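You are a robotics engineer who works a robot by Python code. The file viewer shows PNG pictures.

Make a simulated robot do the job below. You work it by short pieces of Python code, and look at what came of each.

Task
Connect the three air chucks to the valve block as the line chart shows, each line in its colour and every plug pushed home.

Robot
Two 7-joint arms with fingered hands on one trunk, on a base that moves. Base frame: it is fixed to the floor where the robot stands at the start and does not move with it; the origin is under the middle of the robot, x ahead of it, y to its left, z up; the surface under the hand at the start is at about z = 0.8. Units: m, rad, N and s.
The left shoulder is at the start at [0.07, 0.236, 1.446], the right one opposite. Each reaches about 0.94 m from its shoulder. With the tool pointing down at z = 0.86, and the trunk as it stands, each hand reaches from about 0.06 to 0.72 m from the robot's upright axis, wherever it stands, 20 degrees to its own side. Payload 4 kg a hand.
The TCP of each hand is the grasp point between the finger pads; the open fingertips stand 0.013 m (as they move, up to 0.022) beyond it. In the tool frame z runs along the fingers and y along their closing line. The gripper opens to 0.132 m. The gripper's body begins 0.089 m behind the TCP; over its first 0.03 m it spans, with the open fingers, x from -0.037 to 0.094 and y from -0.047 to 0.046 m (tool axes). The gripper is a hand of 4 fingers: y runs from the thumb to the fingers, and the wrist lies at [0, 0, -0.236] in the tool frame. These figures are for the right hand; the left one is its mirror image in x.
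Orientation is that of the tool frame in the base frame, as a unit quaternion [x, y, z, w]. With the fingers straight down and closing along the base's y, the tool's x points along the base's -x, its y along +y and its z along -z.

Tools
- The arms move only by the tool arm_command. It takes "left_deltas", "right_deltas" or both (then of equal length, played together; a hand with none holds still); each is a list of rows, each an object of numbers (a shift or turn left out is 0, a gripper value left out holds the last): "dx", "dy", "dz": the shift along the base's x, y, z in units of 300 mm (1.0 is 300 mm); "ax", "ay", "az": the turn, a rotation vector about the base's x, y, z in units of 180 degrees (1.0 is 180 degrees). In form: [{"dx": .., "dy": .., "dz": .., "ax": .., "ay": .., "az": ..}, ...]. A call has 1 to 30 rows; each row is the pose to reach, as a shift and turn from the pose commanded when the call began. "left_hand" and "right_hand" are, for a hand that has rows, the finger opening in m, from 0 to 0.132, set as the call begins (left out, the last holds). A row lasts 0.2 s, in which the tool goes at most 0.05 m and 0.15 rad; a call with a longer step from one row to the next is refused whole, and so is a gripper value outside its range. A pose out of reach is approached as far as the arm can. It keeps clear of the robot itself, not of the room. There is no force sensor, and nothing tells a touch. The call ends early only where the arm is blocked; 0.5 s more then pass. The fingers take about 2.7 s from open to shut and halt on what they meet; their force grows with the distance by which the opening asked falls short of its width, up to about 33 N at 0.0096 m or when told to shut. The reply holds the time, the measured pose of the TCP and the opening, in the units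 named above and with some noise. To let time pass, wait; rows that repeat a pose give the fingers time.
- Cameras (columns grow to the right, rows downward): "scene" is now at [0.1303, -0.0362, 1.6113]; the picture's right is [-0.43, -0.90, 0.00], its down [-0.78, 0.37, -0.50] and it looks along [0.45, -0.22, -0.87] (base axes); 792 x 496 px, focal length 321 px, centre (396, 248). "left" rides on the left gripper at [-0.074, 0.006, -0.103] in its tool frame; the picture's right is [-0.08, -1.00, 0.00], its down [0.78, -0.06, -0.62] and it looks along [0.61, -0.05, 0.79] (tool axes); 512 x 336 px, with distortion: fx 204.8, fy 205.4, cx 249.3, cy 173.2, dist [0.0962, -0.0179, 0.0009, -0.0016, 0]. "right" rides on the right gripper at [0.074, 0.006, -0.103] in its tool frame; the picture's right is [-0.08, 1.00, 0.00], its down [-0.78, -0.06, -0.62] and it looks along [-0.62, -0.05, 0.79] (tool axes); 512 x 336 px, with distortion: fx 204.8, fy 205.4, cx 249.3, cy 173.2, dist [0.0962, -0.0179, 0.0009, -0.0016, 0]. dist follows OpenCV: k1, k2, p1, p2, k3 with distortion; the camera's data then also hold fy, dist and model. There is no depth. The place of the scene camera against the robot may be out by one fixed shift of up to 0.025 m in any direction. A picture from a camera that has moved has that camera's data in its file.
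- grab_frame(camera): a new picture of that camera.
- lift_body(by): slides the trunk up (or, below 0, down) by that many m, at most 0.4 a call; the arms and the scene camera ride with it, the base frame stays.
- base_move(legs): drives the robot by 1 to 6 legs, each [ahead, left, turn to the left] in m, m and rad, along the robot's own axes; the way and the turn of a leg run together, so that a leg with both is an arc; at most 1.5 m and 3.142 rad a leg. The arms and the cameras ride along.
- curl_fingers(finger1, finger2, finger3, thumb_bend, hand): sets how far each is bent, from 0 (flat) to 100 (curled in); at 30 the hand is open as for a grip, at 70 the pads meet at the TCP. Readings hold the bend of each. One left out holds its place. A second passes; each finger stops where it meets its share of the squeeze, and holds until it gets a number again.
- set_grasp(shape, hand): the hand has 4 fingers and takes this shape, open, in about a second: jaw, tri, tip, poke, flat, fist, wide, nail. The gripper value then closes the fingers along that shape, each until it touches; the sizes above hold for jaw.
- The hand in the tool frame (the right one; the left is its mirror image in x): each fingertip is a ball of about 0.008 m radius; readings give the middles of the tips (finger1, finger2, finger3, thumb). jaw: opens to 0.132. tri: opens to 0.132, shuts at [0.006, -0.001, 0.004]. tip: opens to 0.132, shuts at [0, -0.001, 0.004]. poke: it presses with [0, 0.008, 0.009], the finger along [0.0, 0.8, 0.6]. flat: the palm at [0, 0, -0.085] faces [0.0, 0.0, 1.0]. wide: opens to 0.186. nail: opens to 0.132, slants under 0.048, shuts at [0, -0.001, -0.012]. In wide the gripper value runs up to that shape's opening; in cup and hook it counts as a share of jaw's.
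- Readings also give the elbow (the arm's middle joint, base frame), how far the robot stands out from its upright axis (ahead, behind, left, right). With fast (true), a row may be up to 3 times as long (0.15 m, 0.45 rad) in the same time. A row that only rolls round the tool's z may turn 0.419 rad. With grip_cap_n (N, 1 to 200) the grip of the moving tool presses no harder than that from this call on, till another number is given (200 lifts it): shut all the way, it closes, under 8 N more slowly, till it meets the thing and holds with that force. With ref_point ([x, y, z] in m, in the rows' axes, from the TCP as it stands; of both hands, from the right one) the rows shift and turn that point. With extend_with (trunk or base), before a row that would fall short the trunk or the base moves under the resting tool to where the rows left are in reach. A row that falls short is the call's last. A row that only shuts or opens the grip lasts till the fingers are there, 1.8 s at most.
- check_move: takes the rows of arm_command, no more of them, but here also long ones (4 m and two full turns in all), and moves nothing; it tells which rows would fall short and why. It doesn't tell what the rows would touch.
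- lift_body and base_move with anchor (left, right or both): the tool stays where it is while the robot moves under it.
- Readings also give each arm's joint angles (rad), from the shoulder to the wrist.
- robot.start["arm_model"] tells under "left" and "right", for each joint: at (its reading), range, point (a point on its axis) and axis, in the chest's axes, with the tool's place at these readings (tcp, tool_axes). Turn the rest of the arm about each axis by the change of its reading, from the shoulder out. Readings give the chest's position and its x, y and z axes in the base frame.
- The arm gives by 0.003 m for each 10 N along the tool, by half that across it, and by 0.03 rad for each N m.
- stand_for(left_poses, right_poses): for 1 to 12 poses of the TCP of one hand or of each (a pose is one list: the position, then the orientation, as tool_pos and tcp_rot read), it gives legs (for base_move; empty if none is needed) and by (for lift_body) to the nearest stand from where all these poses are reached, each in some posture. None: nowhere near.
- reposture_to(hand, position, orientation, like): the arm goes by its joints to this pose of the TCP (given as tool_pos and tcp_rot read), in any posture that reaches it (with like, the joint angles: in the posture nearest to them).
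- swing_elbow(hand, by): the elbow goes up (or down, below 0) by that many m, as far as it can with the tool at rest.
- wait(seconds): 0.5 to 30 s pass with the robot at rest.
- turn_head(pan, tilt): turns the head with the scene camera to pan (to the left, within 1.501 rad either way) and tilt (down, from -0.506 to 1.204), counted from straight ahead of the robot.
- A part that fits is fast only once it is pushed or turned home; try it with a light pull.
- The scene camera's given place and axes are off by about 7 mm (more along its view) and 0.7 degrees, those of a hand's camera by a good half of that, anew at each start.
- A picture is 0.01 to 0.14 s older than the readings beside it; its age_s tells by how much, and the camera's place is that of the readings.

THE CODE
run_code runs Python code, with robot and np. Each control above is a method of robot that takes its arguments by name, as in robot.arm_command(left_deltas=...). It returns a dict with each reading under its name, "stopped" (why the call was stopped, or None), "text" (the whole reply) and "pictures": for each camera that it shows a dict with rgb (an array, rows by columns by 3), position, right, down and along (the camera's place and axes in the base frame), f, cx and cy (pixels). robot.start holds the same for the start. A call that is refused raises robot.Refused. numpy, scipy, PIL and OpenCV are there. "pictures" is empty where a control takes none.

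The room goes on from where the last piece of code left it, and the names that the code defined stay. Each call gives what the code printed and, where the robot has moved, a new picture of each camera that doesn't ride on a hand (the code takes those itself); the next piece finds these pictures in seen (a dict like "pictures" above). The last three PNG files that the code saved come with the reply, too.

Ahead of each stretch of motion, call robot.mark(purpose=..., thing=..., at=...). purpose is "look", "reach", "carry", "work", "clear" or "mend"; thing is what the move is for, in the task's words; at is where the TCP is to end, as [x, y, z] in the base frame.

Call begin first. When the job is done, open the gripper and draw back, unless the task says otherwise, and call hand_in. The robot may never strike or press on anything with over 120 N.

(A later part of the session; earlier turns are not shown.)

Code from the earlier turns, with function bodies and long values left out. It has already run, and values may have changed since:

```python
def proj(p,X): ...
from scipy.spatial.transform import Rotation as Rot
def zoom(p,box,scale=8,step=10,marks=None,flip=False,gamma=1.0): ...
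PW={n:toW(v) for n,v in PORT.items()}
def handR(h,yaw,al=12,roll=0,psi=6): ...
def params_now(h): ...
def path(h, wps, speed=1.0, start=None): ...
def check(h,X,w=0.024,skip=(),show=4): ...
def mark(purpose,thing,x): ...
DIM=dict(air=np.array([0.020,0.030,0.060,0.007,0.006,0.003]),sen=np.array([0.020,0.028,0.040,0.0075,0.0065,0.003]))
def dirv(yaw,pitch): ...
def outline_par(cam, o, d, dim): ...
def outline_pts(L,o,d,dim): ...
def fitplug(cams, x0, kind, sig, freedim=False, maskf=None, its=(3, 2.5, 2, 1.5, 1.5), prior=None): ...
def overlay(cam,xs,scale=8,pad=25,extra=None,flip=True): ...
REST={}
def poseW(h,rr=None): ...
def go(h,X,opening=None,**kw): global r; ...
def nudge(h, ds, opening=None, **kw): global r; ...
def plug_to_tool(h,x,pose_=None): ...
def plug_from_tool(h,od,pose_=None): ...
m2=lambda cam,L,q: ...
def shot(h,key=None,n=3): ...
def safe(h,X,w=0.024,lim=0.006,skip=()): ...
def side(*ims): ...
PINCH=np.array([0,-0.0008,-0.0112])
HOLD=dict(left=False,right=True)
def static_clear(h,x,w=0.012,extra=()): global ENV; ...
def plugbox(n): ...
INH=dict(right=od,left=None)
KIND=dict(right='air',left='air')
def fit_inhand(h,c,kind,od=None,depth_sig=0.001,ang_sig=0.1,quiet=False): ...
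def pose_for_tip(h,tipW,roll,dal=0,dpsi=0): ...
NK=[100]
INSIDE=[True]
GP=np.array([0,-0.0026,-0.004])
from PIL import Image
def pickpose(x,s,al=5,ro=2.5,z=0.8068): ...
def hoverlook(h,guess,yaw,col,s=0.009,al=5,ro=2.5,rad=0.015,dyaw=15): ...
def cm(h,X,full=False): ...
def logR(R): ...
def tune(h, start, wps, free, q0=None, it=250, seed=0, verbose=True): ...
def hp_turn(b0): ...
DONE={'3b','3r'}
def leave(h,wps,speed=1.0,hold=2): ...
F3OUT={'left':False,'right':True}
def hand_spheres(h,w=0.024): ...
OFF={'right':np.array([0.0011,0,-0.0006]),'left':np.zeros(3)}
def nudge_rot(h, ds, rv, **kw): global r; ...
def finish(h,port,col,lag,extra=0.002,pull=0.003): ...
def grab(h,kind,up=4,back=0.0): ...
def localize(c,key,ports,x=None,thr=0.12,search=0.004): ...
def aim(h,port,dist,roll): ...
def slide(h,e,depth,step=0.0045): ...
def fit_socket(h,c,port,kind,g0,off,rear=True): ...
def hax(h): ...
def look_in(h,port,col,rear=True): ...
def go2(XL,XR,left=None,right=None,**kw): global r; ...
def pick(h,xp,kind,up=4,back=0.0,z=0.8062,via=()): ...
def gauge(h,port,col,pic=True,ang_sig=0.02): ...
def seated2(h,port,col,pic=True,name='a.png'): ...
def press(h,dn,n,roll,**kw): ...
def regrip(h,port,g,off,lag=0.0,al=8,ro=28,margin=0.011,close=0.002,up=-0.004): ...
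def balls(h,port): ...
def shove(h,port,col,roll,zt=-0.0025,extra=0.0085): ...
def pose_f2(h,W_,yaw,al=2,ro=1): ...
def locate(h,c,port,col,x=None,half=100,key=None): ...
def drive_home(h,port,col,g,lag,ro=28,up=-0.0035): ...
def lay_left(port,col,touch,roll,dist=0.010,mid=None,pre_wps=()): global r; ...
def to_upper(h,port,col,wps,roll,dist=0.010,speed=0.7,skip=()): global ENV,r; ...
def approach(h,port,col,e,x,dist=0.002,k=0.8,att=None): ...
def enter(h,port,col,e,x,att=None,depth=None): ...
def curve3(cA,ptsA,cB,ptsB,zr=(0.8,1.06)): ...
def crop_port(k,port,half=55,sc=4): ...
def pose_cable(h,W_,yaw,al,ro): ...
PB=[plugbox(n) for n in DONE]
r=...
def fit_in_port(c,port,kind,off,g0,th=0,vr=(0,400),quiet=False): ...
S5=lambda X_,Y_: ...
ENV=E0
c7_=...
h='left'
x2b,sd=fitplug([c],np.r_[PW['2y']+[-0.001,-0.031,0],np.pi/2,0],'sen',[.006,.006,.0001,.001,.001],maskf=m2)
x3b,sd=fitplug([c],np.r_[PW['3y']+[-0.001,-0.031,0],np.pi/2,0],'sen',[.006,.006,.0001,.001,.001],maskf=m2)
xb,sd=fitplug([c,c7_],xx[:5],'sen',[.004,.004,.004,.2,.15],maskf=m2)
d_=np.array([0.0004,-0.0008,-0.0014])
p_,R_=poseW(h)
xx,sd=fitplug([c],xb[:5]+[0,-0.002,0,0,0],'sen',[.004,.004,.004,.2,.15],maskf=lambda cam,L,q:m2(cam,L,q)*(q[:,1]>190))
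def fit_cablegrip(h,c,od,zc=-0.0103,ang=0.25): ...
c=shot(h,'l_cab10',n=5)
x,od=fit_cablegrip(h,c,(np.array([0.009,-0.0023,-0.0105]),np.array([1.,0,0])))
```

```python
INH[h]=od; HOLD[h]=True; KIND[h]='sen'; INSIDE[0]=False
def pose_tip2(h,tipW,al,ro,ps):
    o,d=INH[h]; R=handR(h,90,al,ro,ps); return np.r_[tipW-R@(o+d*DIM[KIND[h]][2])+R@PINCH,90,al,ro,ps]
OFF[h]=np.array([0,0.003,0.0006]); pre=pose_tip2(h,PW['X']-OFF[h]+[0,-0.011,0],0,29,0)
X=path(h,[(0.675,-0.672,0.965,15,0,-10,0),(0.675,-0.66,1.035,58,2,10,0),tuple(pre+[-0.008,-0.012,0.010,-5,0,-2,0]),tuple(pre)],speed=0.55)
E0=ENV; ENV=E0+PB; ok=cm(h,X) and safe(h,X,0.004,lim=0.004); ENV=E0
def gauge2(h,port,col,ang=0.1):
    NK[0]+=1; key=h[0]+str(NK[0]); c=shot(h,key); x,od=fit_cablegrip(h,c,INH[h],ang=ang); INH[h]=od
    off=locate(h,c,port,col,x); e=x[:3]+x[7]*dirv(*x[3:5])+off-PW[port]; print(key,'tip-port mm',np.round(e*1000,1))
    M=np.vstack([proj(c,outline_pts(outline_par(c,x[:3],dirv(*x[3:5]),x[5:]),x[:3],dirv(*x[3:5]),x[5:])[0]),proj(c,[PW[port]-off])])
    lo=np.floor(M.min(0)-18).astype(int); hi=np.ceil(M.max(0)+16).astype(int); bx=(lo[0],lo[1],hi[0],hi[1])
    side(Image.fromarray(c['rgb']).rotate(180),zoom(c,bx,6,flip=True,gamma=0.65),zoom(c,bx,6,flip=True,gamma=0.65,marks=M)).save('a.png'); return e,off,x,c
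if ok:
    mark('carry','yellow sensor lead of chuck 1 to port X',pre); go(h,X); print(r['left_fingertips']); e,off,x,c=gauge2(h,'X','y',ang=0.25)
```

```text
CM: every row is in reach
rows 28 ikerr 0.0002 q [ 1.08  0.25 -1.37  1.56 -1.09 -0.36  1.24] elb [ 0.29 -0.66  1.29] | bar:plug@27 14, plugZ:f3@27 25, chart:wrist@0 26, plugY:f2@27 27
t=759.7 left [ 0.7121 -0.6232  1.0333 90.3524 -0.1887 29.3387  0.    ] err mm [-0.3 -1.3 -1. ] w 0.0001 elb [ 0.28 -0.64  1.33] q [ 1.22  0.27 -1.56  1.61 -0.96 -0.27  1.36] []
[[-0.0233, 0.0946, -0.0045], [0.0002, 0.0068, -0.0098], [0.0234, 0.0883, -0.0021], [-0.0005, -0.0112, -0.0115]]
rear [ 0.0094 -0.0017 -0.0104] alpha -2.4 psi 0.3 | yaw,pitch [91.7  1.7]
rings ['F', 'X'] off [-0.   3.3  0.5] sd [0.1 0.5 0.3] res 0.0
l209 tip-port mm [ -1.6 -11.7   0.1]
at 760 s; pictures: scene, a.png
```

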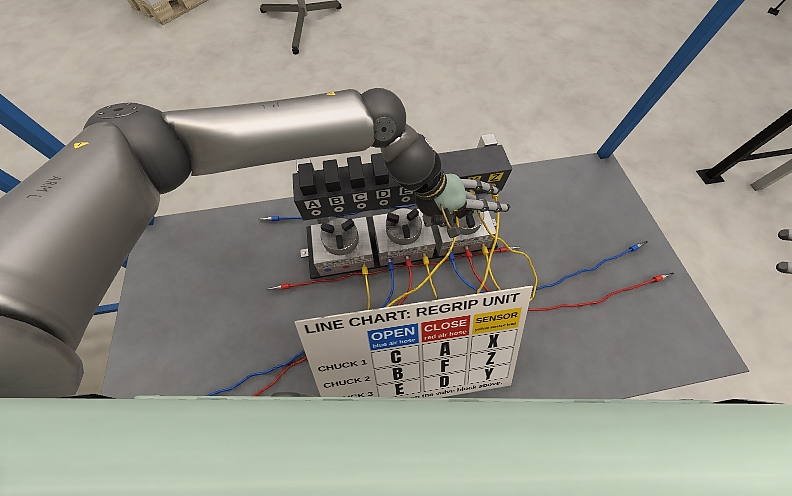

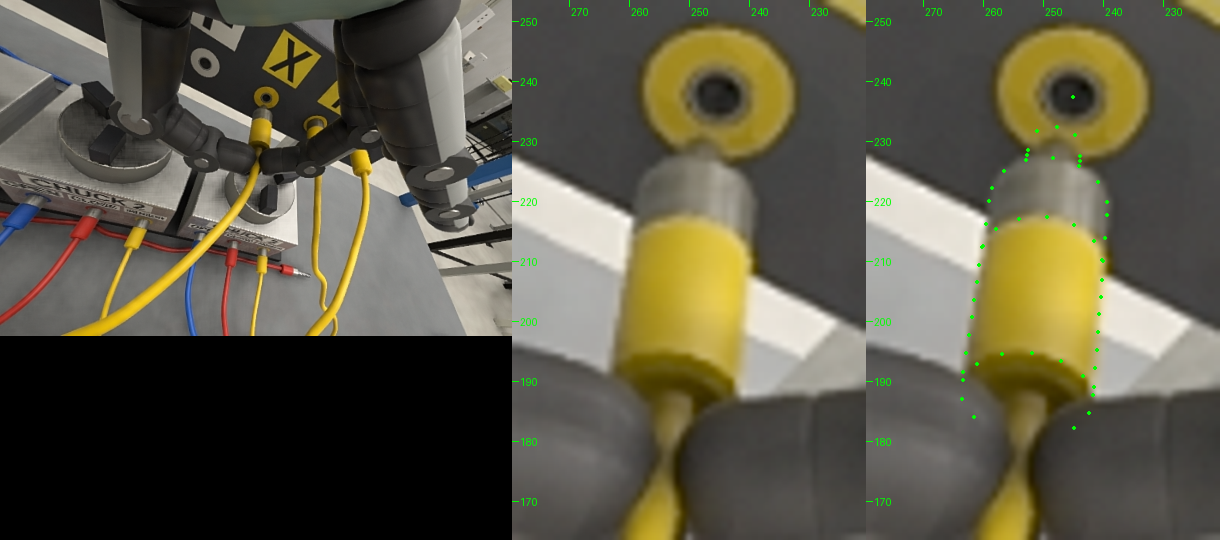

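```python
def approach2(h,port,col,e,x,dist=0.002,k=0.7):
    d=dirv(*x[3:5]); rv=np.cross(d,[0,1,0])*k; p,R=poseW(h); L=x[:3]+x[7]*d-(p+R@GP)
    sh=np.array([-e[0],-dist-e[1],-e[2]])-(Rot.from_rotvec(rv).apply(L)-L); nudge_rot(h,[sh*0.4,sh*0.8,sh],rv); return gauge2(h,port,col)
mark('work','yellow plug into port X',np.r_[PW['X']+[0,-0.038,0]])
e,off,x,c=approach2(h,'X','y',e,x)
```

```text
t=760.7 [ 0.7131 -0.6139  1.0334 89.8322 -1.0005 29.0005  0.    ] asked [0.6 9.5 1. ] moved [1.  9.2 0.1] None
rear [ 0.0091 -0.0015 -0.0106] alpha -2.0 psi 1.0 | yaw,pitch [91.2  0.4]
rings ['F', 'X'] off [-0.3  3.1  1.1] sd [0.1 0.4 0.3] res 0.2
l210 tip-port mm [-0.3 -2.8 -0.1]
at 761 s; pictures: scene, a.png
```

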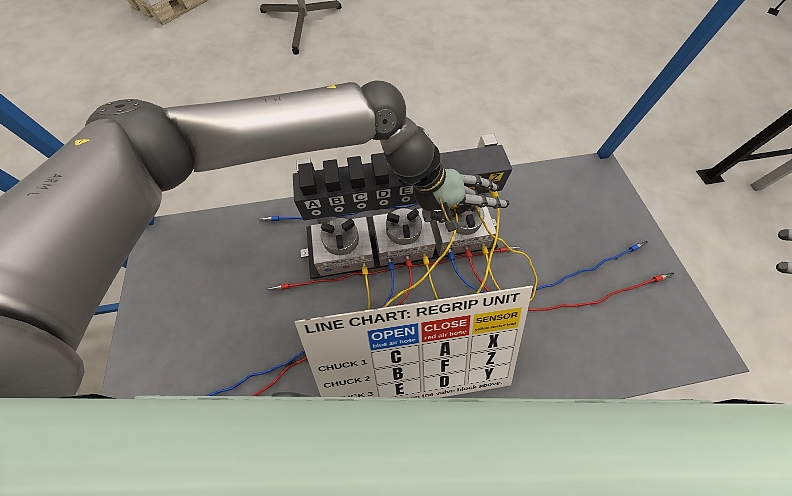

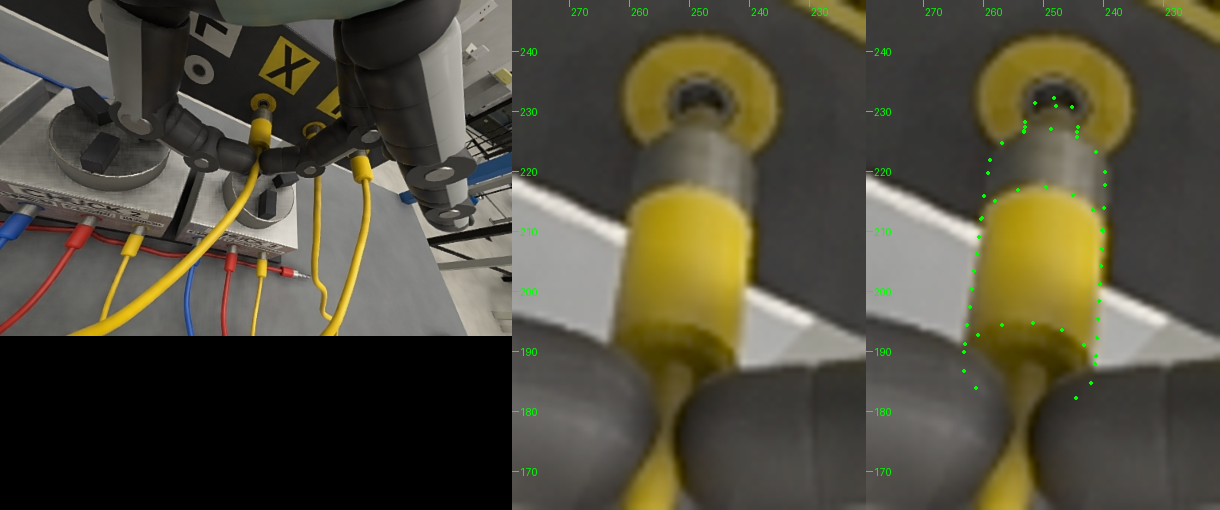

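```python
lag=slide(h,e*[0.8,1,0.8],0.006,0.003); g,off,c=seated2(h,'X','y',name='a.png'); print('lag',lag,r['left_fingertips'])
```

```text
t=762.0 left [ 0.7139 -0.6075  1.0342 89.733  -1.2058 29.036   0.    ] asked [0.2 8.8 0. ] moved [0.8 6.5 0.8] w 0.0001 None []
rings ['F', 'X'] off [-0.6  2.9  0.6] sd [0.1 0.5 0.4] res 0.2
l211 X gap mm 7.4 q 0.51 | G [  3.2 -44.8  -6. ] balls [  0.  -44.7   0.5]
lag 0.0023908019465957624 [[-0.0233, 0.0946, -0.0045], [0.0002, 0.0068, -0.0098], [0.0234, 0.0883, -0.0021], [-0.0005, -0.0112, -0.0115]]
at 762 s; pictures: scene, a.png
```

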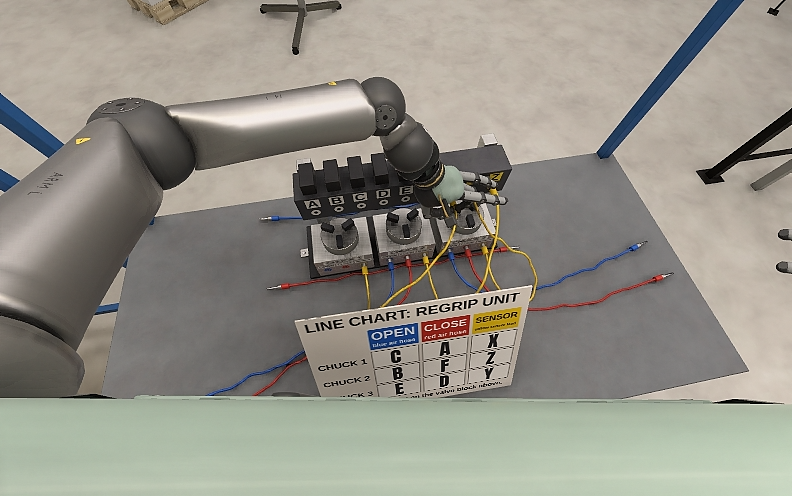

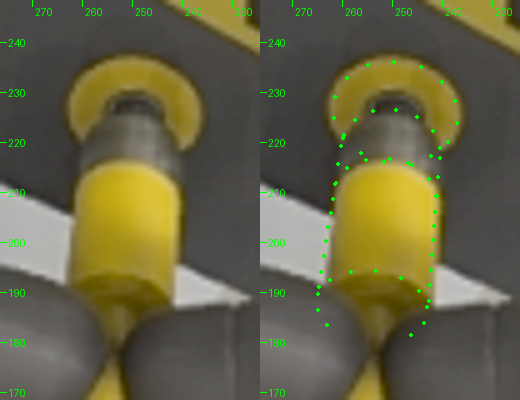

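```python
lag+=press(h,0.007,7,29,up=-0.0012,amp=0.0007,du=0.0005); g,off,c=seated2(h,'X','y',name='a.png'); print('lag',lag,r['left_fingertips'],static_clear(h,params_now(h)+np.r_[off,0,0,0,0],0.004,PB))
```

```text
t=763.7 left [ 0.7148 -0.6035  1.0324 89.6502 -1.2066 29.0468  0.    ] asked [ 0.5  7.  -1.2] moved [ 0.9  4.  -1.8] w 0.0001 None []
rings ['X'] off [-0.5  3.1  0.5] sd [0.4 0.9 0.7] res 0.0
l212 X gap mm 6.0 q 0.53 | G [  4.2 -40.7  -8. ] balls [  1.  -40.5  -1.4]
lag 0.005411397835327121 [[-0.0229, 0.0795, 0.0041], [0.0005, 0.0065, -0.0105], [0.023, 0.0767, 0.0033], [-0.0005, -0.0112, -0.0115]] bar:f3 5, plugY:f2 11, solenoids:palm 11, plugZ:f3 13, postR:f3 66
at 765 s; pictures: scene, a.png
```

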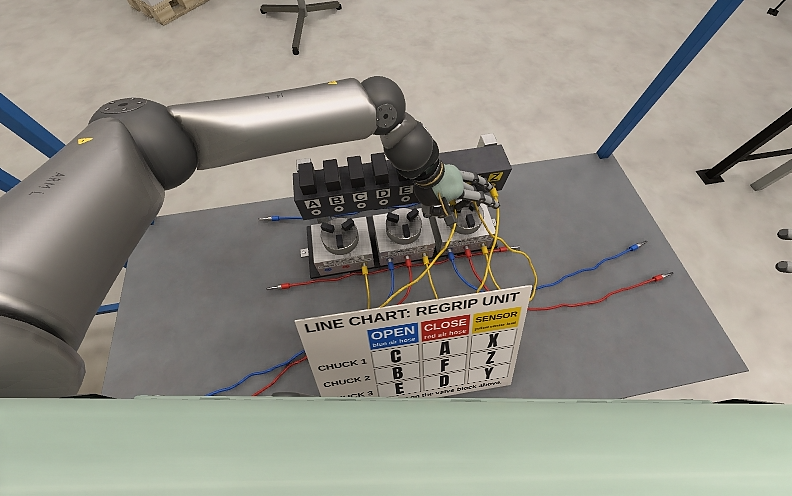

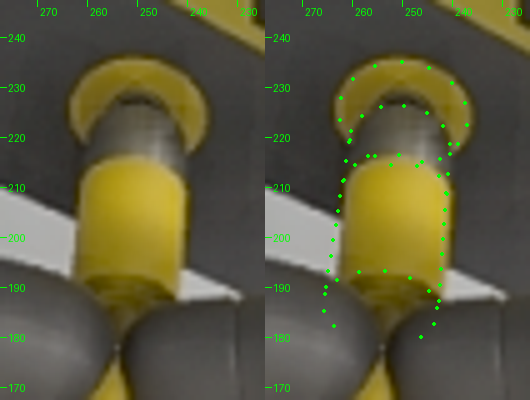

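```python
xx=fit_in_port(c,'X','sen',off,0.004,5,vr=(190,226))
r=robot.curl_fingers(finger3=0,hand='left'); REST.clear(); F3OUT['left']=True; print(r['left_fingertips'])
lag+=press(h,0.005,7,29,up=0.0017,amp=0.0007,du=-0.0018); g,off,c=seated2(h,'X','y',name='a.png'); print('lag',lag,r['left_fingertips'],static_clear(h,params_now(h)+np.r_[off,0,0,0,0],0.004,PB))
xx=fit_in_port(c,'X','sen',off,0.001,0,vr=(190,226))
```

```text
rear [  1.3 -34.5  -0.4] gap 5.5 yaw,pitch [91.8  0.6] sd [0.4 0.8 0.8]
[[-0.0225, 0.0777, 0.0043], [0.0005, 0.0065, -0.0105], [0.0221, 0.0912, -0.0028], [-0.0005, -0.0112, -0.0115]]
t=768.2 left [ 0.7122 -0.5975  1.0344 89.6729 -1.2855 28.9871  0.    ] asked [-1.8  5.   1.7] moved [-2.6  6.   2. ] w 0.0779 None []
rings ['X'] off [0.5 2.6 0.2] sd [0.4 1.  0.8] res 0.1
l213 X gap mm 0.4 q 0.44 | G [  2.6 -35.2  -6.3] balls [ -0.6 -35.    0.2]
lag 0.004396923901717222 [[-0.0225, 0.0777, 0.0043], [0.0005, 0.0065, -0.0105], [0.0239, 0.0924, -0.0037], [-0.0005, -0.0112, -0.0115]] bar:f3 1, solenoids:palm 6, plugY:f2 11, plugZ:f1 28, postR:f3 59
rear [ -0.1 -28.9   0.7] gap -0.1 yaw,pitch [89.5 -1.6] sd [0.3 0.7 0.7]
at 768 s; pictures: scene, a.png
```

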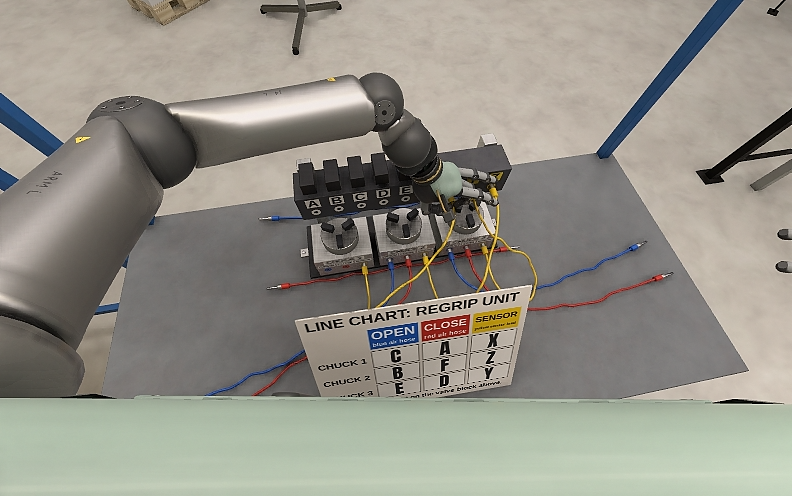

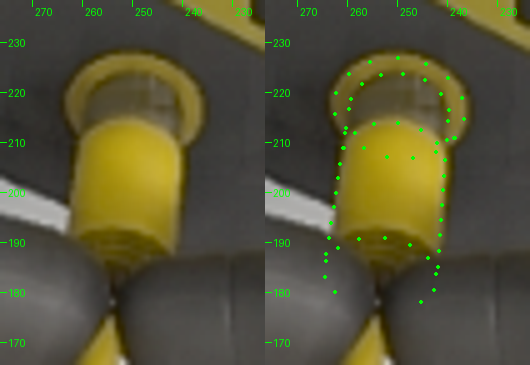

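```python
nudge(h,[[0,0.002,0],[0,0.0035,0],[0,0.0035,0]])
t=lag+0.0035+0.0045; nudge(h,[[0,-t*0.4,-0.0002],[0,-t*0.8,-0.0004],[0,-t,-0.0004]])
g,off,c=seated2(h,'X','y',name='a.png'); print(r['left_fingertips']); xx=fit_in_port(c,'X','sen',off,0.001,0,vr=(190,226))
```

```text
t=769.3 left [ 0.712  -0.5989  1.0336 89.3818 -1.4131 29.0061  0.    ] asked [0.  3.5 0. ] moved [-0.2 -1.4 -0.7] w 0.0779 None []
t=770.4 left [ 0.7124 -0.6008  1.035  89.5524 -1.1455 28.973   0.    ] asked [  0.  -12.4  -0.4] moved [ 0.4 -1.9  1.4] w 0.0779 None []
rings ['F', 'X'] off [-0.8  2.7  0.2] sd [0.1 0.5 0.4] res 0.1
l214 X gap mm 0.8 q 0.41 | G [  1.5 -38.4  -5.6] balls [ -1.7 -38.2   1. ]
[[-0.0225, 0.0777, 0.0043], [0.0005, 0.0065, -0.0105], [0.023, 0.1025, -0.0131], [-0.0005, -0.0112, -0.0115]]
rear [ -0.6 -29.3   0.7] gap 0.3 yaw,pitch [88.9 -1.4] sd [0.3 0.7 0.6]
at 770 s; pictures: scene, a.png
```

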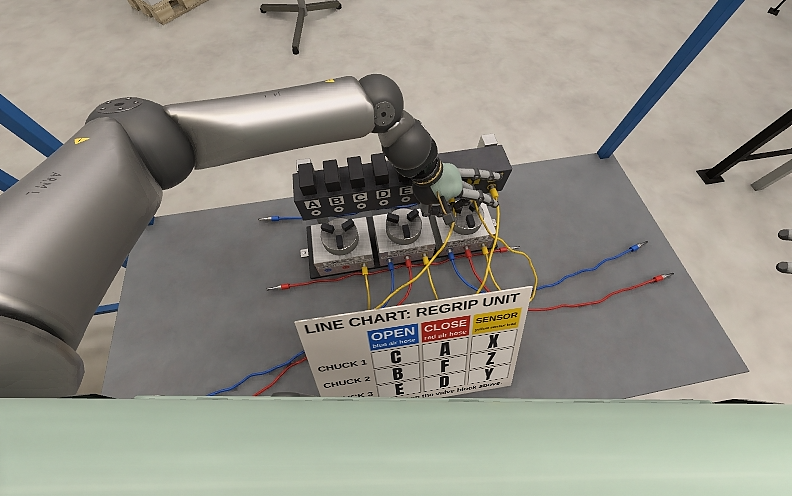

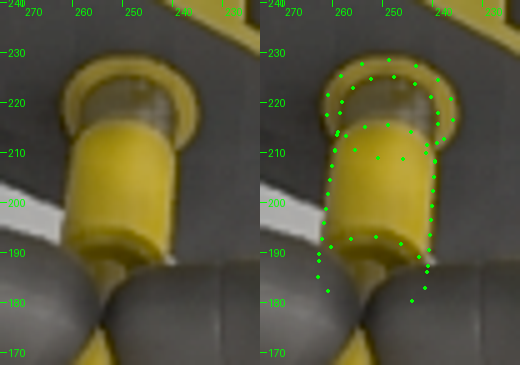

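```python
DONE.add('X'); INSIDE[0]=False; HOLD[h]=False; INH[h]=None; F3OUT[h]=False; PB=[plugbox(n) for n in DONE]
xp=pickpose(np.array([0.135,-0.915,0.8045,np.radians(215)]),0.008,6); hv=xp.copy(); hv[2]=0.85
a=params_now(h); st=a+[-0.017,-0.006,0.03,0,0,0,0]
wps=[(0.62,-0.655,1.09,92,8,18,0),(0.33,-0.69,1.04,135,8,4,0),(0.17,-0.82,0.93,190,6,2,0),tuple(hv),tuple(xp)]
W3=tune(h,st,wps,[(12,8,10),(20,10,10),(15,8,8),(0,0,0),(0,0,0)],it=80); X=leave(h,W3); cm(h,X,True); check(h,X)
```

```text
cost 0.13 its 79
[[80, 7, 27], [127, -2, 10], [186, 3, 3], [215, 6, 2], [215, 6, 2]]
CM: every row is in reach
rows 27 ikerr 0.0 q [ 0.56  1.29 -2.08  1.98 -0.17 -0.74  2.61] elb [-0.03 -0.86  1.34] | table:f1@26 -12, bar:f3@0 8, solenoids:palm@0 12, chart:cam@15 54
at 770 s; pictures: scene
```

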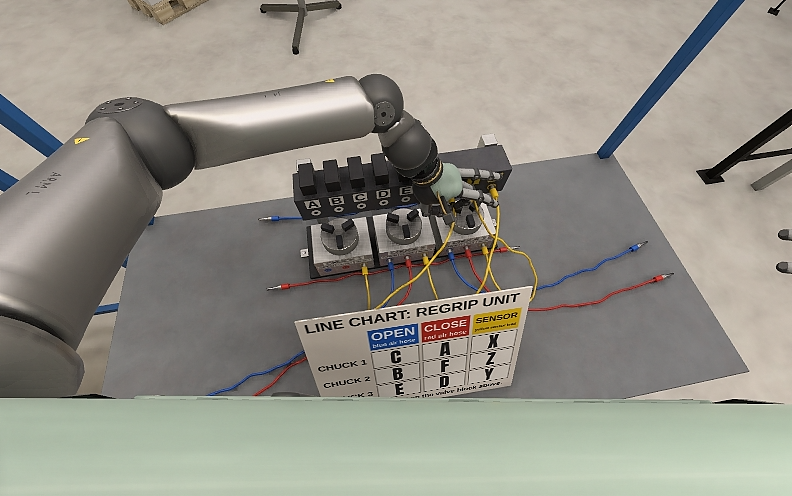

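```python
W3[0][3:6]=[88,8,22]; W3[1][3:6]=[130,3,8]
X=leave(h,W3[:-1]); 
if cm(h,X) and safe(h,X,lim=0.005):
    mark('reach','red air hose of chuck 2',xp); go(h,X,opening=0.024,grip_cap_n=200)
    x,xp=hoverlook(h,(0.135,-0.915),215,'r',0.008,6,2.5,rad=0.025,dyaw=25)
```

```text
CM: every row is in reach
rows 25 ikerr 0.0001 q [ 0.6   1.41 -2.07  2.13 -0.22 -0.77  2.6 ] elb [-0.04 -0.87  1.37] | bar:f3@0 8, solenoids:palm@0 12, table:f1@24 31, chart:cam@14 44
t=777.2 left [  0.1279  -0.9201   0.849  214.8272   6.0959   2.6861   0.    ] err mm [-0.5 -0.5 -1. ] w 0.0255 elb [-0.05 -0.87  1.37] q [ 0.65  1.4  -2.14  2.12 -0.2  -0.78  2.59] []
plug [ 0.144  -0.9129  0.8042] yaw 212.4 | coarse [ 0.143 -0.913] 215 score 12.9 sd [0.32 0.28]
pick [  0.1372  -0.9172   0.8068 212.3817   6.       2.5      0.    ] now [  0.1279  -0.9201   0.849  214.8272   6.0959   2.6861   0.    ]
at 777 s; pictures: scene, a.png
```

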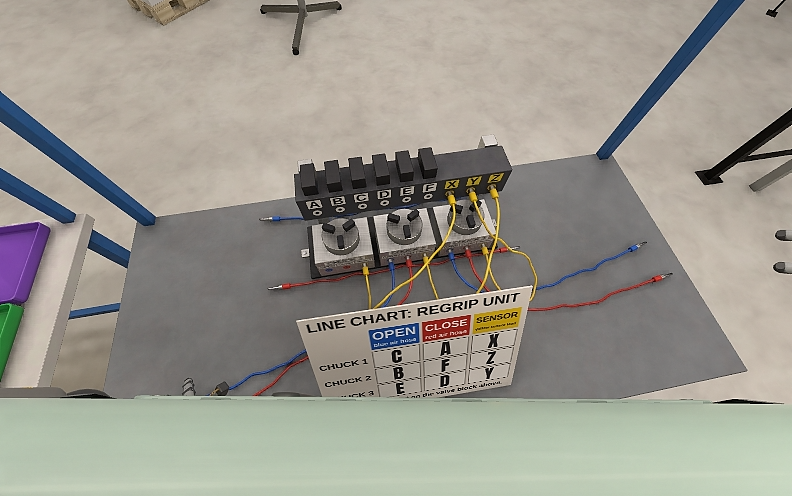

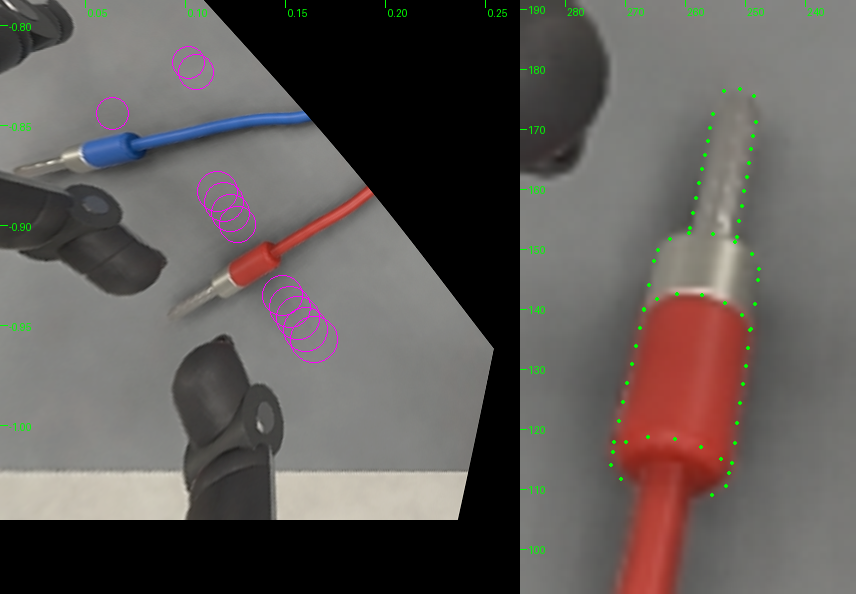

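```python
def refit(h,kind,s0=0.009,ang=0.1):
    c=shot(h,h[0]+'_in'); s_=-1 if h=='right' else 1; out=[]
    for s in(s0-0.003,s0,s0+0.003):
        x,od=fit_inhand(h,c,kind,od=(np.array([-s_*s,-0.0025,-0.0036]),np.array([s_*1.,0,0])),depth_sig=0.0005,ang_sig=ang); out.append((-od[0][0]/od[1][0],x,od))
    out.sort(key=lambda a:a[0]); t,x,od=out[1]; INH[h]=od
    side(Image.fromarray(c['rgb']).rotate(180),overlay(c,[x],5,15)).save('a.png'); return x,od
xp=pickpose(x,0.009,6,3.5); ok=pick(h,xp,'air',back=0.012); x,od=refit(h,'air')
```

```text
CM: every row is in reach
rows 3 ikerr 0.0001 q [ 0.61  1.25 -2.15  1.98 -0.15 -0.78  2.6 ] elb [-0.02 -0.85  1.33] | chart:cam@2 147, gusset:cam@2 226, bench2:f3@0 267, plate:cam@2 292
t=778.3 left [  0.137   -0.9183   0.8072 212.5706   5.9512   3.3617   0.    ] err mm [ 0.6 -0.6  1. ] w 0.026 elb [-0.03 -0.85  1.33] q [ 0.55  1.27 -2.09  1.99 -0.14 -0.78  2.57] []
t=780.0 left [  0.1381  -0.9185   0.8086 212.6437   5.931    3.6484   0.    ] asked [0 0 0] moved [ 1.1 -0.2  1.4] w 0.0102 None []
t=781.2 left [  0.1463  -0.9126   0.8384 212.6105   5.8792   3.41     0.    ] asked [10.1  6.5 32. ] moved [ 8.2  5.9 29.8] w 0.0094 None []
in hand: s 0.0038 at [ 0.     -0.0025 -0.0037] alpha 2.7 psi 0.1 | yaw,pitch [-147.1    3.2]
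[[-0.0224, 0.0838, 0.0007], [-0.0001, 0.0118, -0.0107], [0.0234, 0.0904, -0.0025], [-0.0001, -0.0155, -0.0131]] [22.0, 73.0, 13.0, 56.0]
in hand: s 0.0038 at [ 0.     -0.0025 -0.0037] alpha 2.7 psi 0.1 | yaw,pitch [-147.1    3.2]
in hand: s 0.0038 at [ 0.     -0.0025 -0.0037] alpha 2.7 psi 0.1 | yaw,pitch [-147.1    3.2]
in hand: s 0.0132 at [ 0.     -0.0028 -0.0036] alpha 2.7 psi -1.5 | yaw,pitch [-148.7    3.3]
at 781 s; pictures: scene, a.png
```

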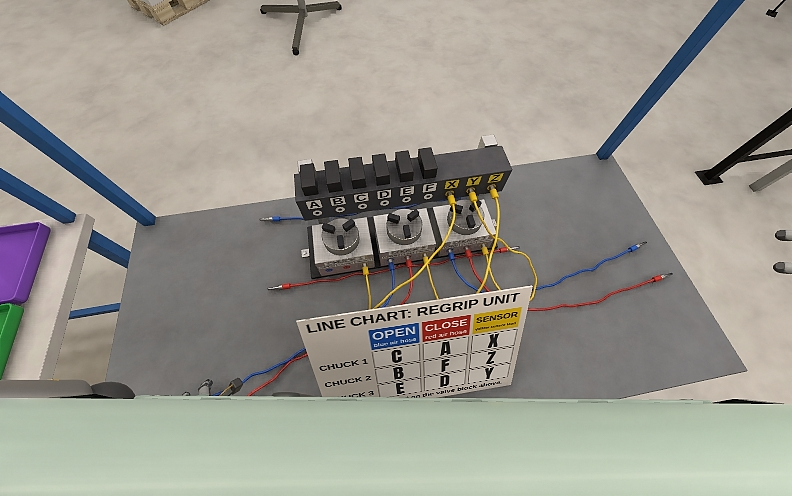

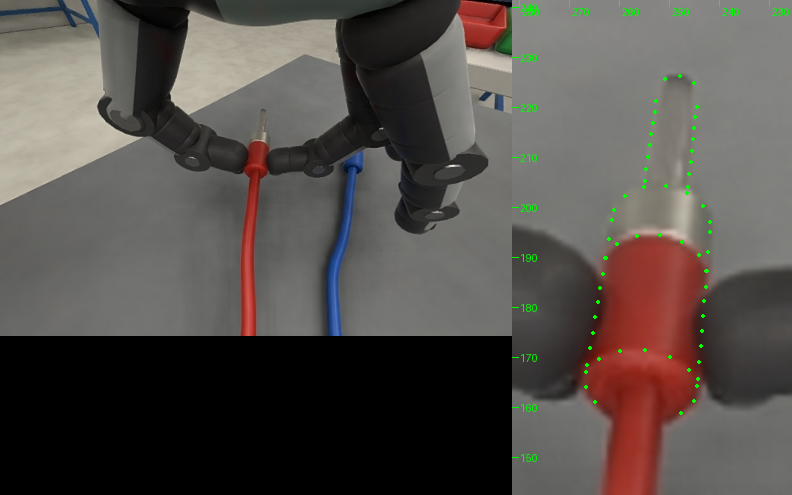

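```python
pre=pose_for_tip(h,PW['F']+[0,-0.012,0],28); xs=params_now(h)
wps=[(0.17,-0.86,0.91,195,7,3,0),(0.26,-0.72,1.02,150,7,6,0),(0.44,-0.66,1.085,108,7,14,0),(0.59,-0.655,1.07,92,5,24,0)]
W3=tune(h,xs,wps+[tuple(pre)],[(10,5,5),(12,6,8),(12,6,8),(4,3,4),(0,0,0)],it=60)
mark('carry','red air hose of chuck 2 to port F',pre)
e,off,x,c=to_upper(h,'F','r',W3[:-1],28,speed=0.75); print(r['left_fingertips'])
```

```text
cost 0.13 its 59
[[195, 9, 3], [148, 7, 7], [114, 7, 13], [92, 5, 24], [90, 3, 28]]
CM: every row is in reach
rows 27 ikerr 0.0001 q [ 1.22  0.39 -1.58  1.76 -0.97 -0.33  1.38] elb [ 0.24 -0.65  1.34] | bar:plug@26 12, plugY:f3@26 34, plugX:f2@26 35, table:f1@0 39
t=787.7 left [ 0.6619 -0.6285  1.0413 90.1305  2.7359 27.8346  0.132 ] err mm [-0.1 -0.8  0.3] w 0.0071 elb [ 0.24 -0.63  1.38] q [ 1.39  0.38 -1.78  1.8  -0.83 -0.26  1.49] []
in hand: s 0.005 at [ 0.     -0.0027 -0.0041] alpha -3.0 psi -1.5 | yaw,pitch [91.4  5.9]
rings ['E', 'F'] off [ 0.6  3.3 -0.1] sd [0.1 0.5 0.3] res 0.2
l215 tip-port mm [ -1.2 -10.9   6. ]
[[-0.0229, 0.0778, 0.004], [0.0001, 0.0098, -0.0107], [0.0224, 0.0774, 0.0034], [-0.0002, -0.0152, -0.0137]]
at 788 s; pictures: scene, a.png
```

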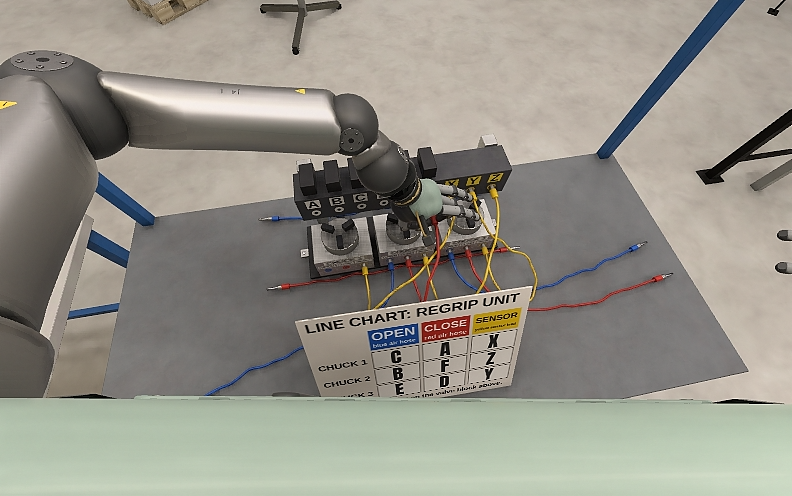

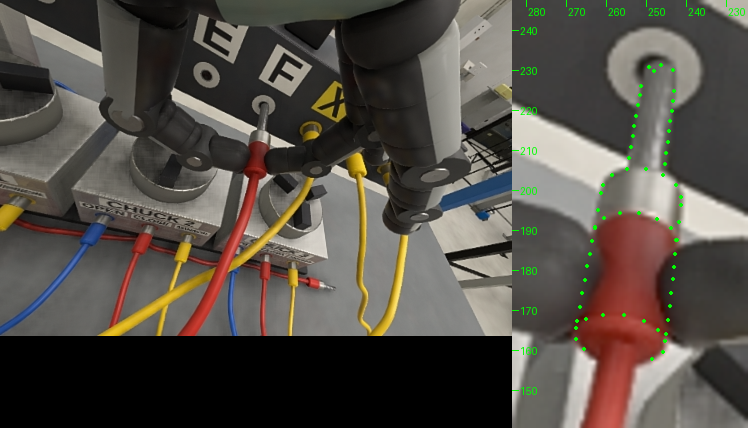

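```python
e,off,x,c=gauge(h,'F','r',ang_sig=0.2)
mark('work','red plug into port F',np.r_[PW['F']+[0,-0.038,0]])
e,off,x,c=approach(h,'F','r',e,x,dist=0.003,k=0.9); print(np.degrees(x[3:5]))
```

```text
in hand: s 0.0049 at [ 0.     -0.0026 -0.0037] alpha -5.6 psi -1.4 | yaw,pitch [92.7  8.1]
rings ['E', 'F'] off [ 0.6  3.4 -0.1] sd [0.1 0.5 0.3] res 0.2
l216 tip-port mm [ -2.1 -11.    7.7]
t=788.9 [ 0.6604 -0.6191  1.0398 91.5799 -5.3837 27.9916  0.132 ] asked [-0.1  7.4 -0.9] moved [-1.5  8.4 -1.5] None
in hand: s 0.005 at [ 0.     -0.0026 -0.004 ] alpha -3.1 psi -1.3 | yaw,pitch [89.2 -1.3]
rings ['E', 'F'] off [1.5 2.8 0.7] sd [0.1 0.4 0.3] res 0.4
l217 tip-port mm [ 0.4 -2.7 -1.6]
[89.2243 -1.3165]
at 789 s; pictures: scene, a.png
```

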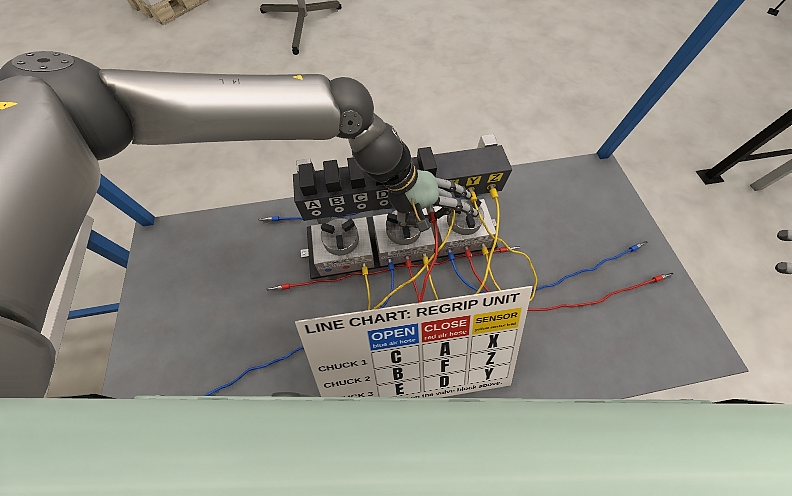

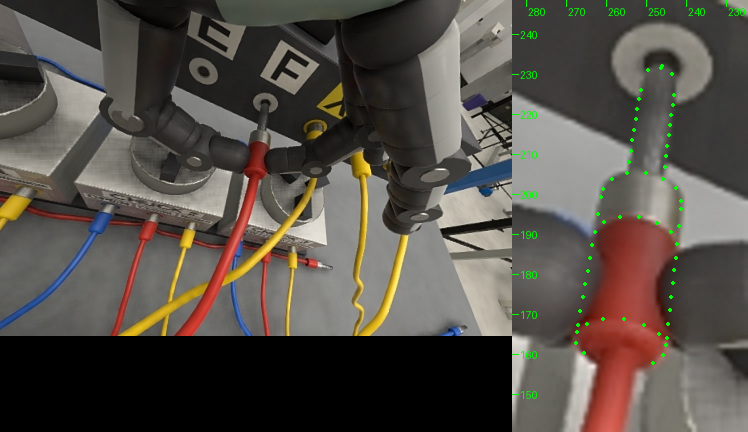

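```python
e=np.array([0.0,-0.0027,-0.0007]); INSIDE[0]=True
cl=static_clear(h,params_now(h)+np.r_[off+[0,0.0155,0.0007],0,0,0,0],0.008,PB); print(cl)
if float(cl.split(',')[0].split()[-1])>=2:
    lag=slide(h,e,0.013,0.004); g,off,c=seated2(h,'F','r',name='a.png'); print('lag',lag,r['left_fingertips'])
```

```text
bar:f3 3, solenoids:palm 9, plugX:f2 18, plugY:f3 20, plugZ:f3 60
t=790.5 left [ 0.6637 -0.6091  1.0408 91.3217 -5.627  27.9524  0.132 ] asked [ 0.  15.7  0.7] moved [ 3.3 10.1  0.9] w 0.0063 None []
rings ['E', 'F'] off [-1.2  3.3  0.3] sd [0.1 0.5 0.4] res 0.1
l218 F gap mm 28.6 q 0.87 | G [  0.3 -46.6   0.2] balls [ -2.7 -45.9   6.8]
lag 0.0056849655802167585 [[-0.0229, 0.0778, 0.004], [0.0001, 0.0098, -0.0107], [0.0224, 0.0774, 0.0034], [-0.0002, -0.0152, -0.0137]]
at 792 s; pictures: scene, a.png
```

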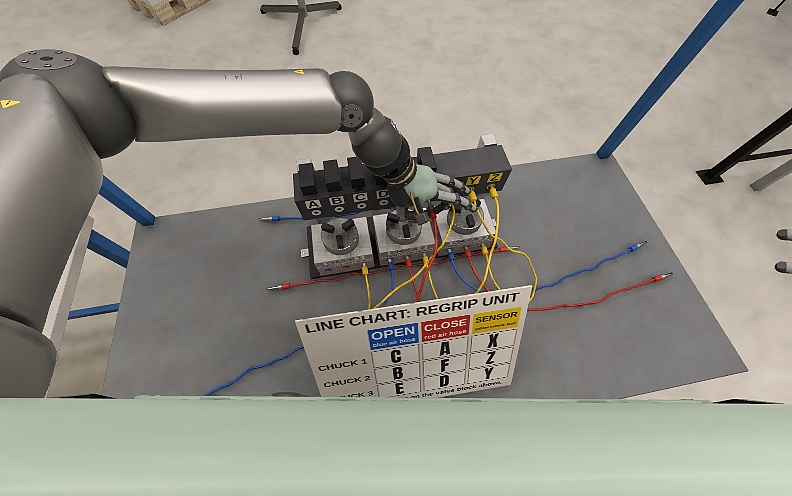

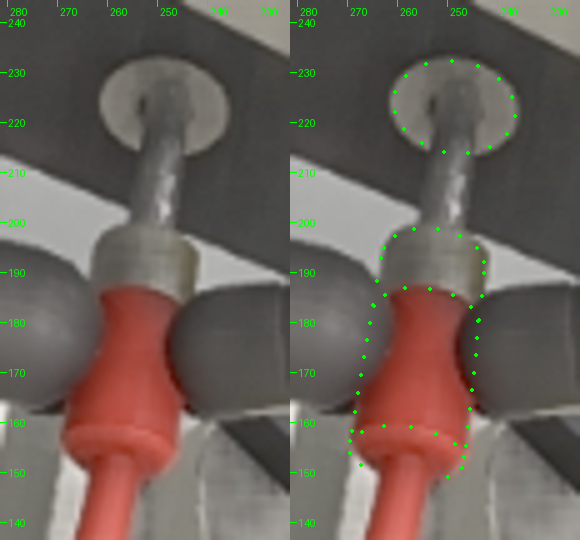

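```python
nudge(h,[[0,-0.003,0],[-0.0005,-0.0062,0],[-0.001,-0.0075,0]])
INH[h]=(np.array([-0.011,-0.0026,-0.003]),np.array([0.997,0.02,-0.07])); e,off,x,c=gauge(h,'F','r',ang_sig=0.1)
zoom(c,(230,195,270,245),14,flip=True,gamma=0.6).save('b.png')
```

```text
t=792.4 left [ 0.6606 -0.6113  1.0402 91.5853 -5.4996 27.9984  0.132 ] asked [-1.  -7.5  0. ] moved [-3.1 -2.2 -0.5] w 0.0058 None []
in hand: s 0.0098 at [ 0.     -0.0027 -0.0037] alpha -4.7 psi -1.6 | yaw,pitch [89.7  0.1]
rings ['E', 'F'] off [0.1 4.2 1.2] sd [0.1 0.5 0.5] res 0.1
l219 tip-port mm [-1.2  1.6  0.3]
at 792 s; pictures: scene, a.png, b.png
```

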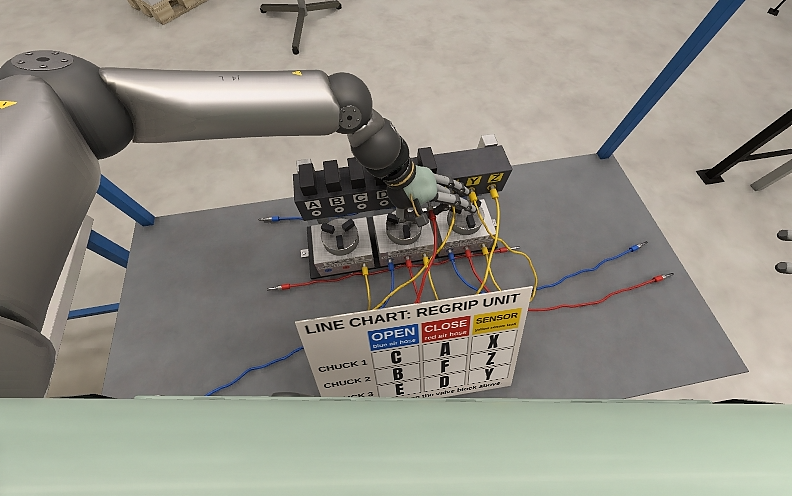

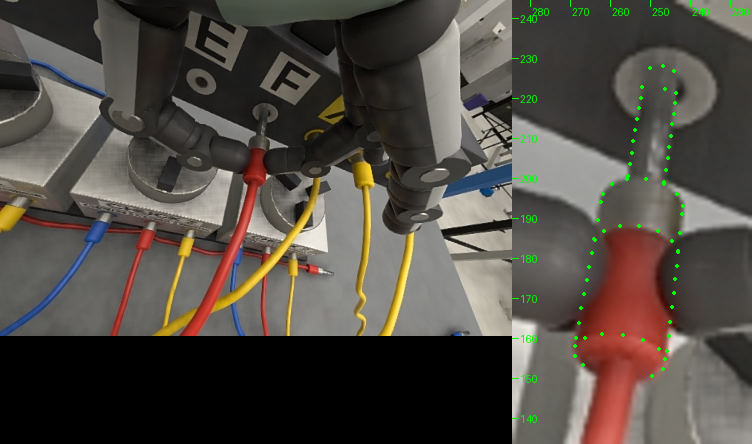

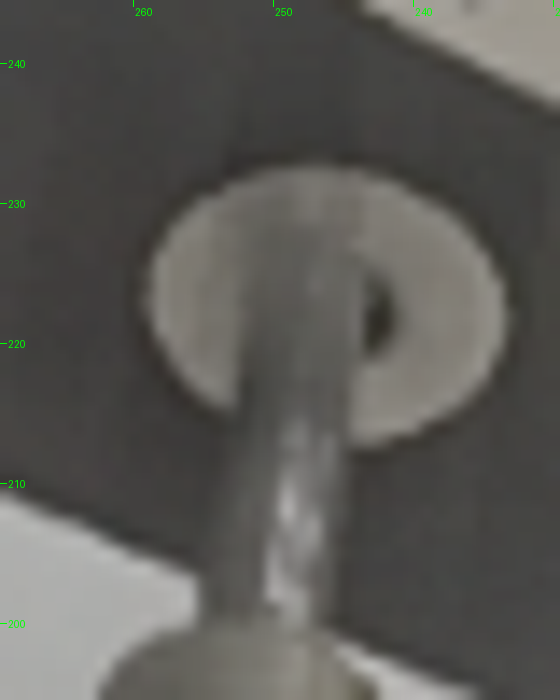

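```python
nudge(h,[[0.001,0,-0.0013],[0.0019,0,-0.0023]])
c=shot(h,'l_f1',n=5); zoom(c,(230,195,270,245),14,flip=True,gamma=0.6).save('a.png')
```

```text
t=793.1 left [ 0.6628 -0.6115  1.0387 91.5742 -5.5227 27.9803  0.132 ] asked [ 1.9  0.  -2.3] moved [ 2.2 -0.2 -1.5] w 0.0058 None []
at 793 s; pictures: scene, a.png
```

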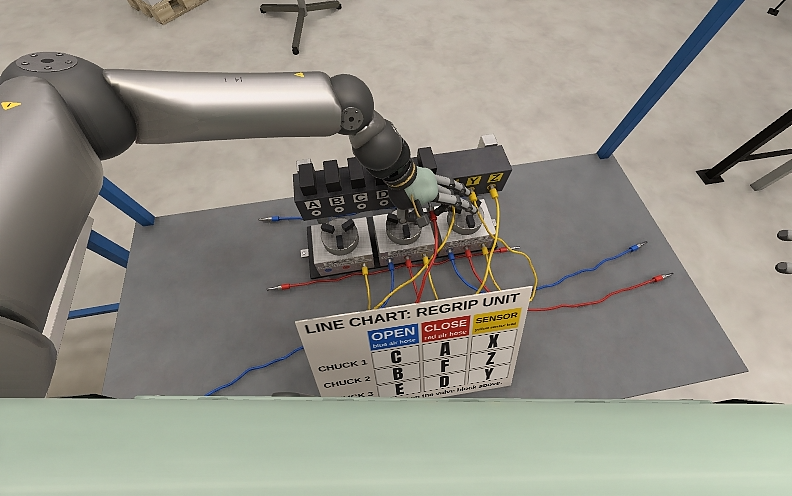

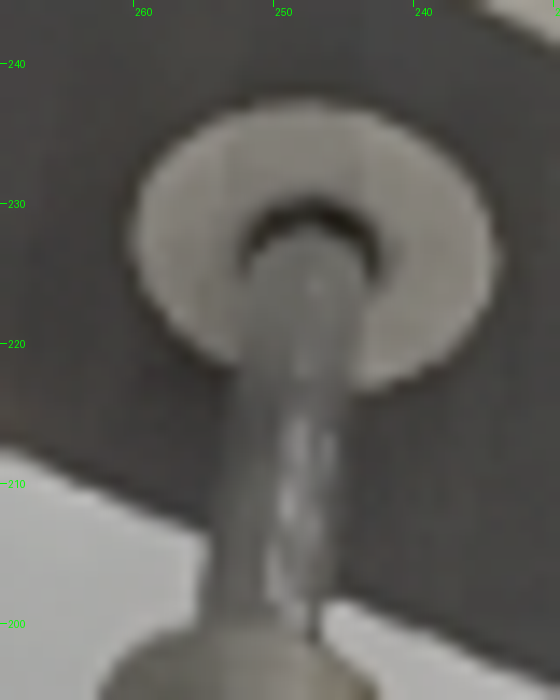

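```python
lag=press(h,0.007,5,28,up=0.0004,amp=0.0005,du=-0.0005); g,off,c=seated2(h,'F','r',name='a.png'); print('lag',lag,r['left_fingertips'])
side(Image.open('a.png'),zoom(c,(230,190,270,240),11,flip=True,gamma=0.6)).save('a.png')
```

```text
t=794.6 left [ 0.6624 -0.6038  1.0395 91.5956 -5.6596 27.9329  0.132 ] asked [-0.5  7.   0.4] moved [-0.5  7.7  0.8] w 0.0058 None []
rings ['E', 'F'] off [-0.1  2.7 -0.7] sd [0.1 0.5 0.4] res 1.0
l220 F gap mm 24.8 q 0.9 | G [  0.  -41.9  -2. ] balls [ -3.  -41.2   4.6]
lag -0.0007017608726610112 [[-0.0229, 0.0778, 0.004], [0.0001, 0.0098, -0.0107], [0.0224, 0.0774, 0.0034], [0.0004, -0.0146, -0.0133]]
at 795 s; pictures: scene, a.png
```

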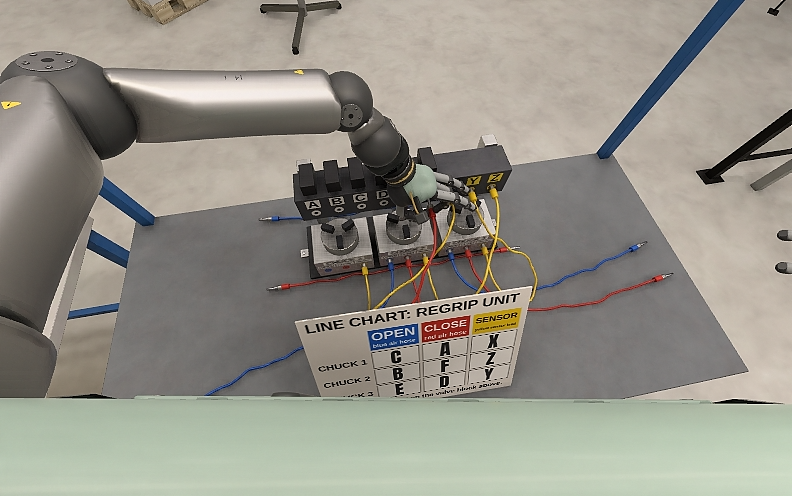

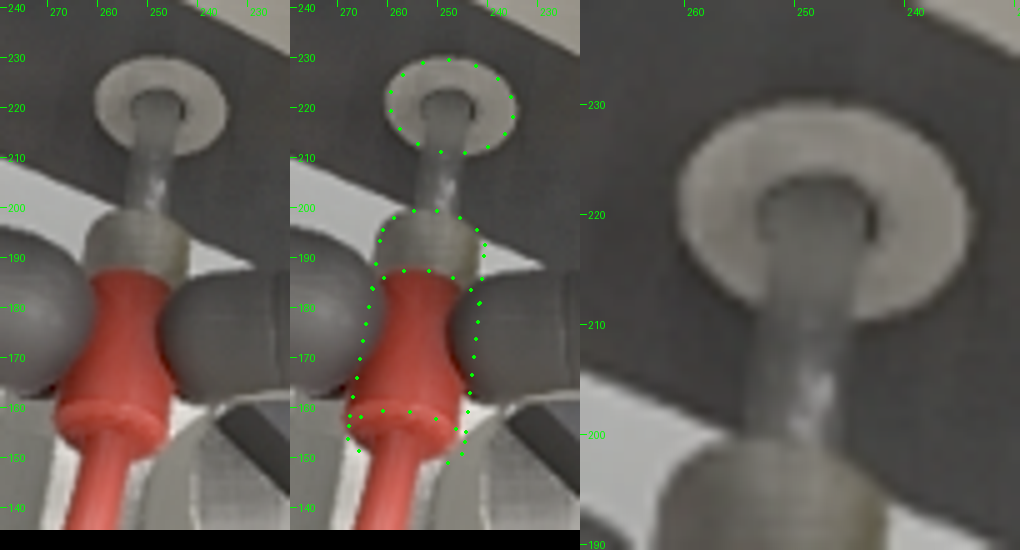

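```python
rv=logR(handR(h,90,1.5,28,0.5)@poseW(h)[1].T); print(np.degrees(rv))
nudge_rot(h,[[0,0.0015,0.0003],[0.0002,0.003,0.0006],[0,0.0045,0.0006],[0.0002,0.006,0.0006],[0,0.0068,0.0006]],rv)
g,off,c=seated2(h,'F','r',name='a.png'); print(r['left_fingertips'],static_clear(h,params_now(h)+np.r_[off,0,0,0,0],0.008,PB))
```

```text
[ 6.496 -0.016  1.439]
t=796.0 [ 0.6636 -0.5979  1.039  89.7033  1.5277 28.0949  0.132 ] asked [0.  6.8 0.6] moved [ 1.2  6.7 -0.6] None
rings ['E', 'F'] off [-1.1  2.4  0.6] sd [0.1 0.5 0.4] res 0.3
l221 F gap mm 18.8 q 0.82 | G [  0.3 -35.5  -1.3] balls [ -2.8 -35.6   5.3]
[[-0.0229, 0.0778, 0.004], [0.0001, 0.0098, -0.0107], [0.0224, 0.0774, 0.0034], [-0.0002, -0.0144, -0.0123]] bar:f3 2, solenoids:f3 12, plugX:f2 15, plugY:f3 21, plugZ:f3 60
at 796 s; pictures: scene, a.png
```

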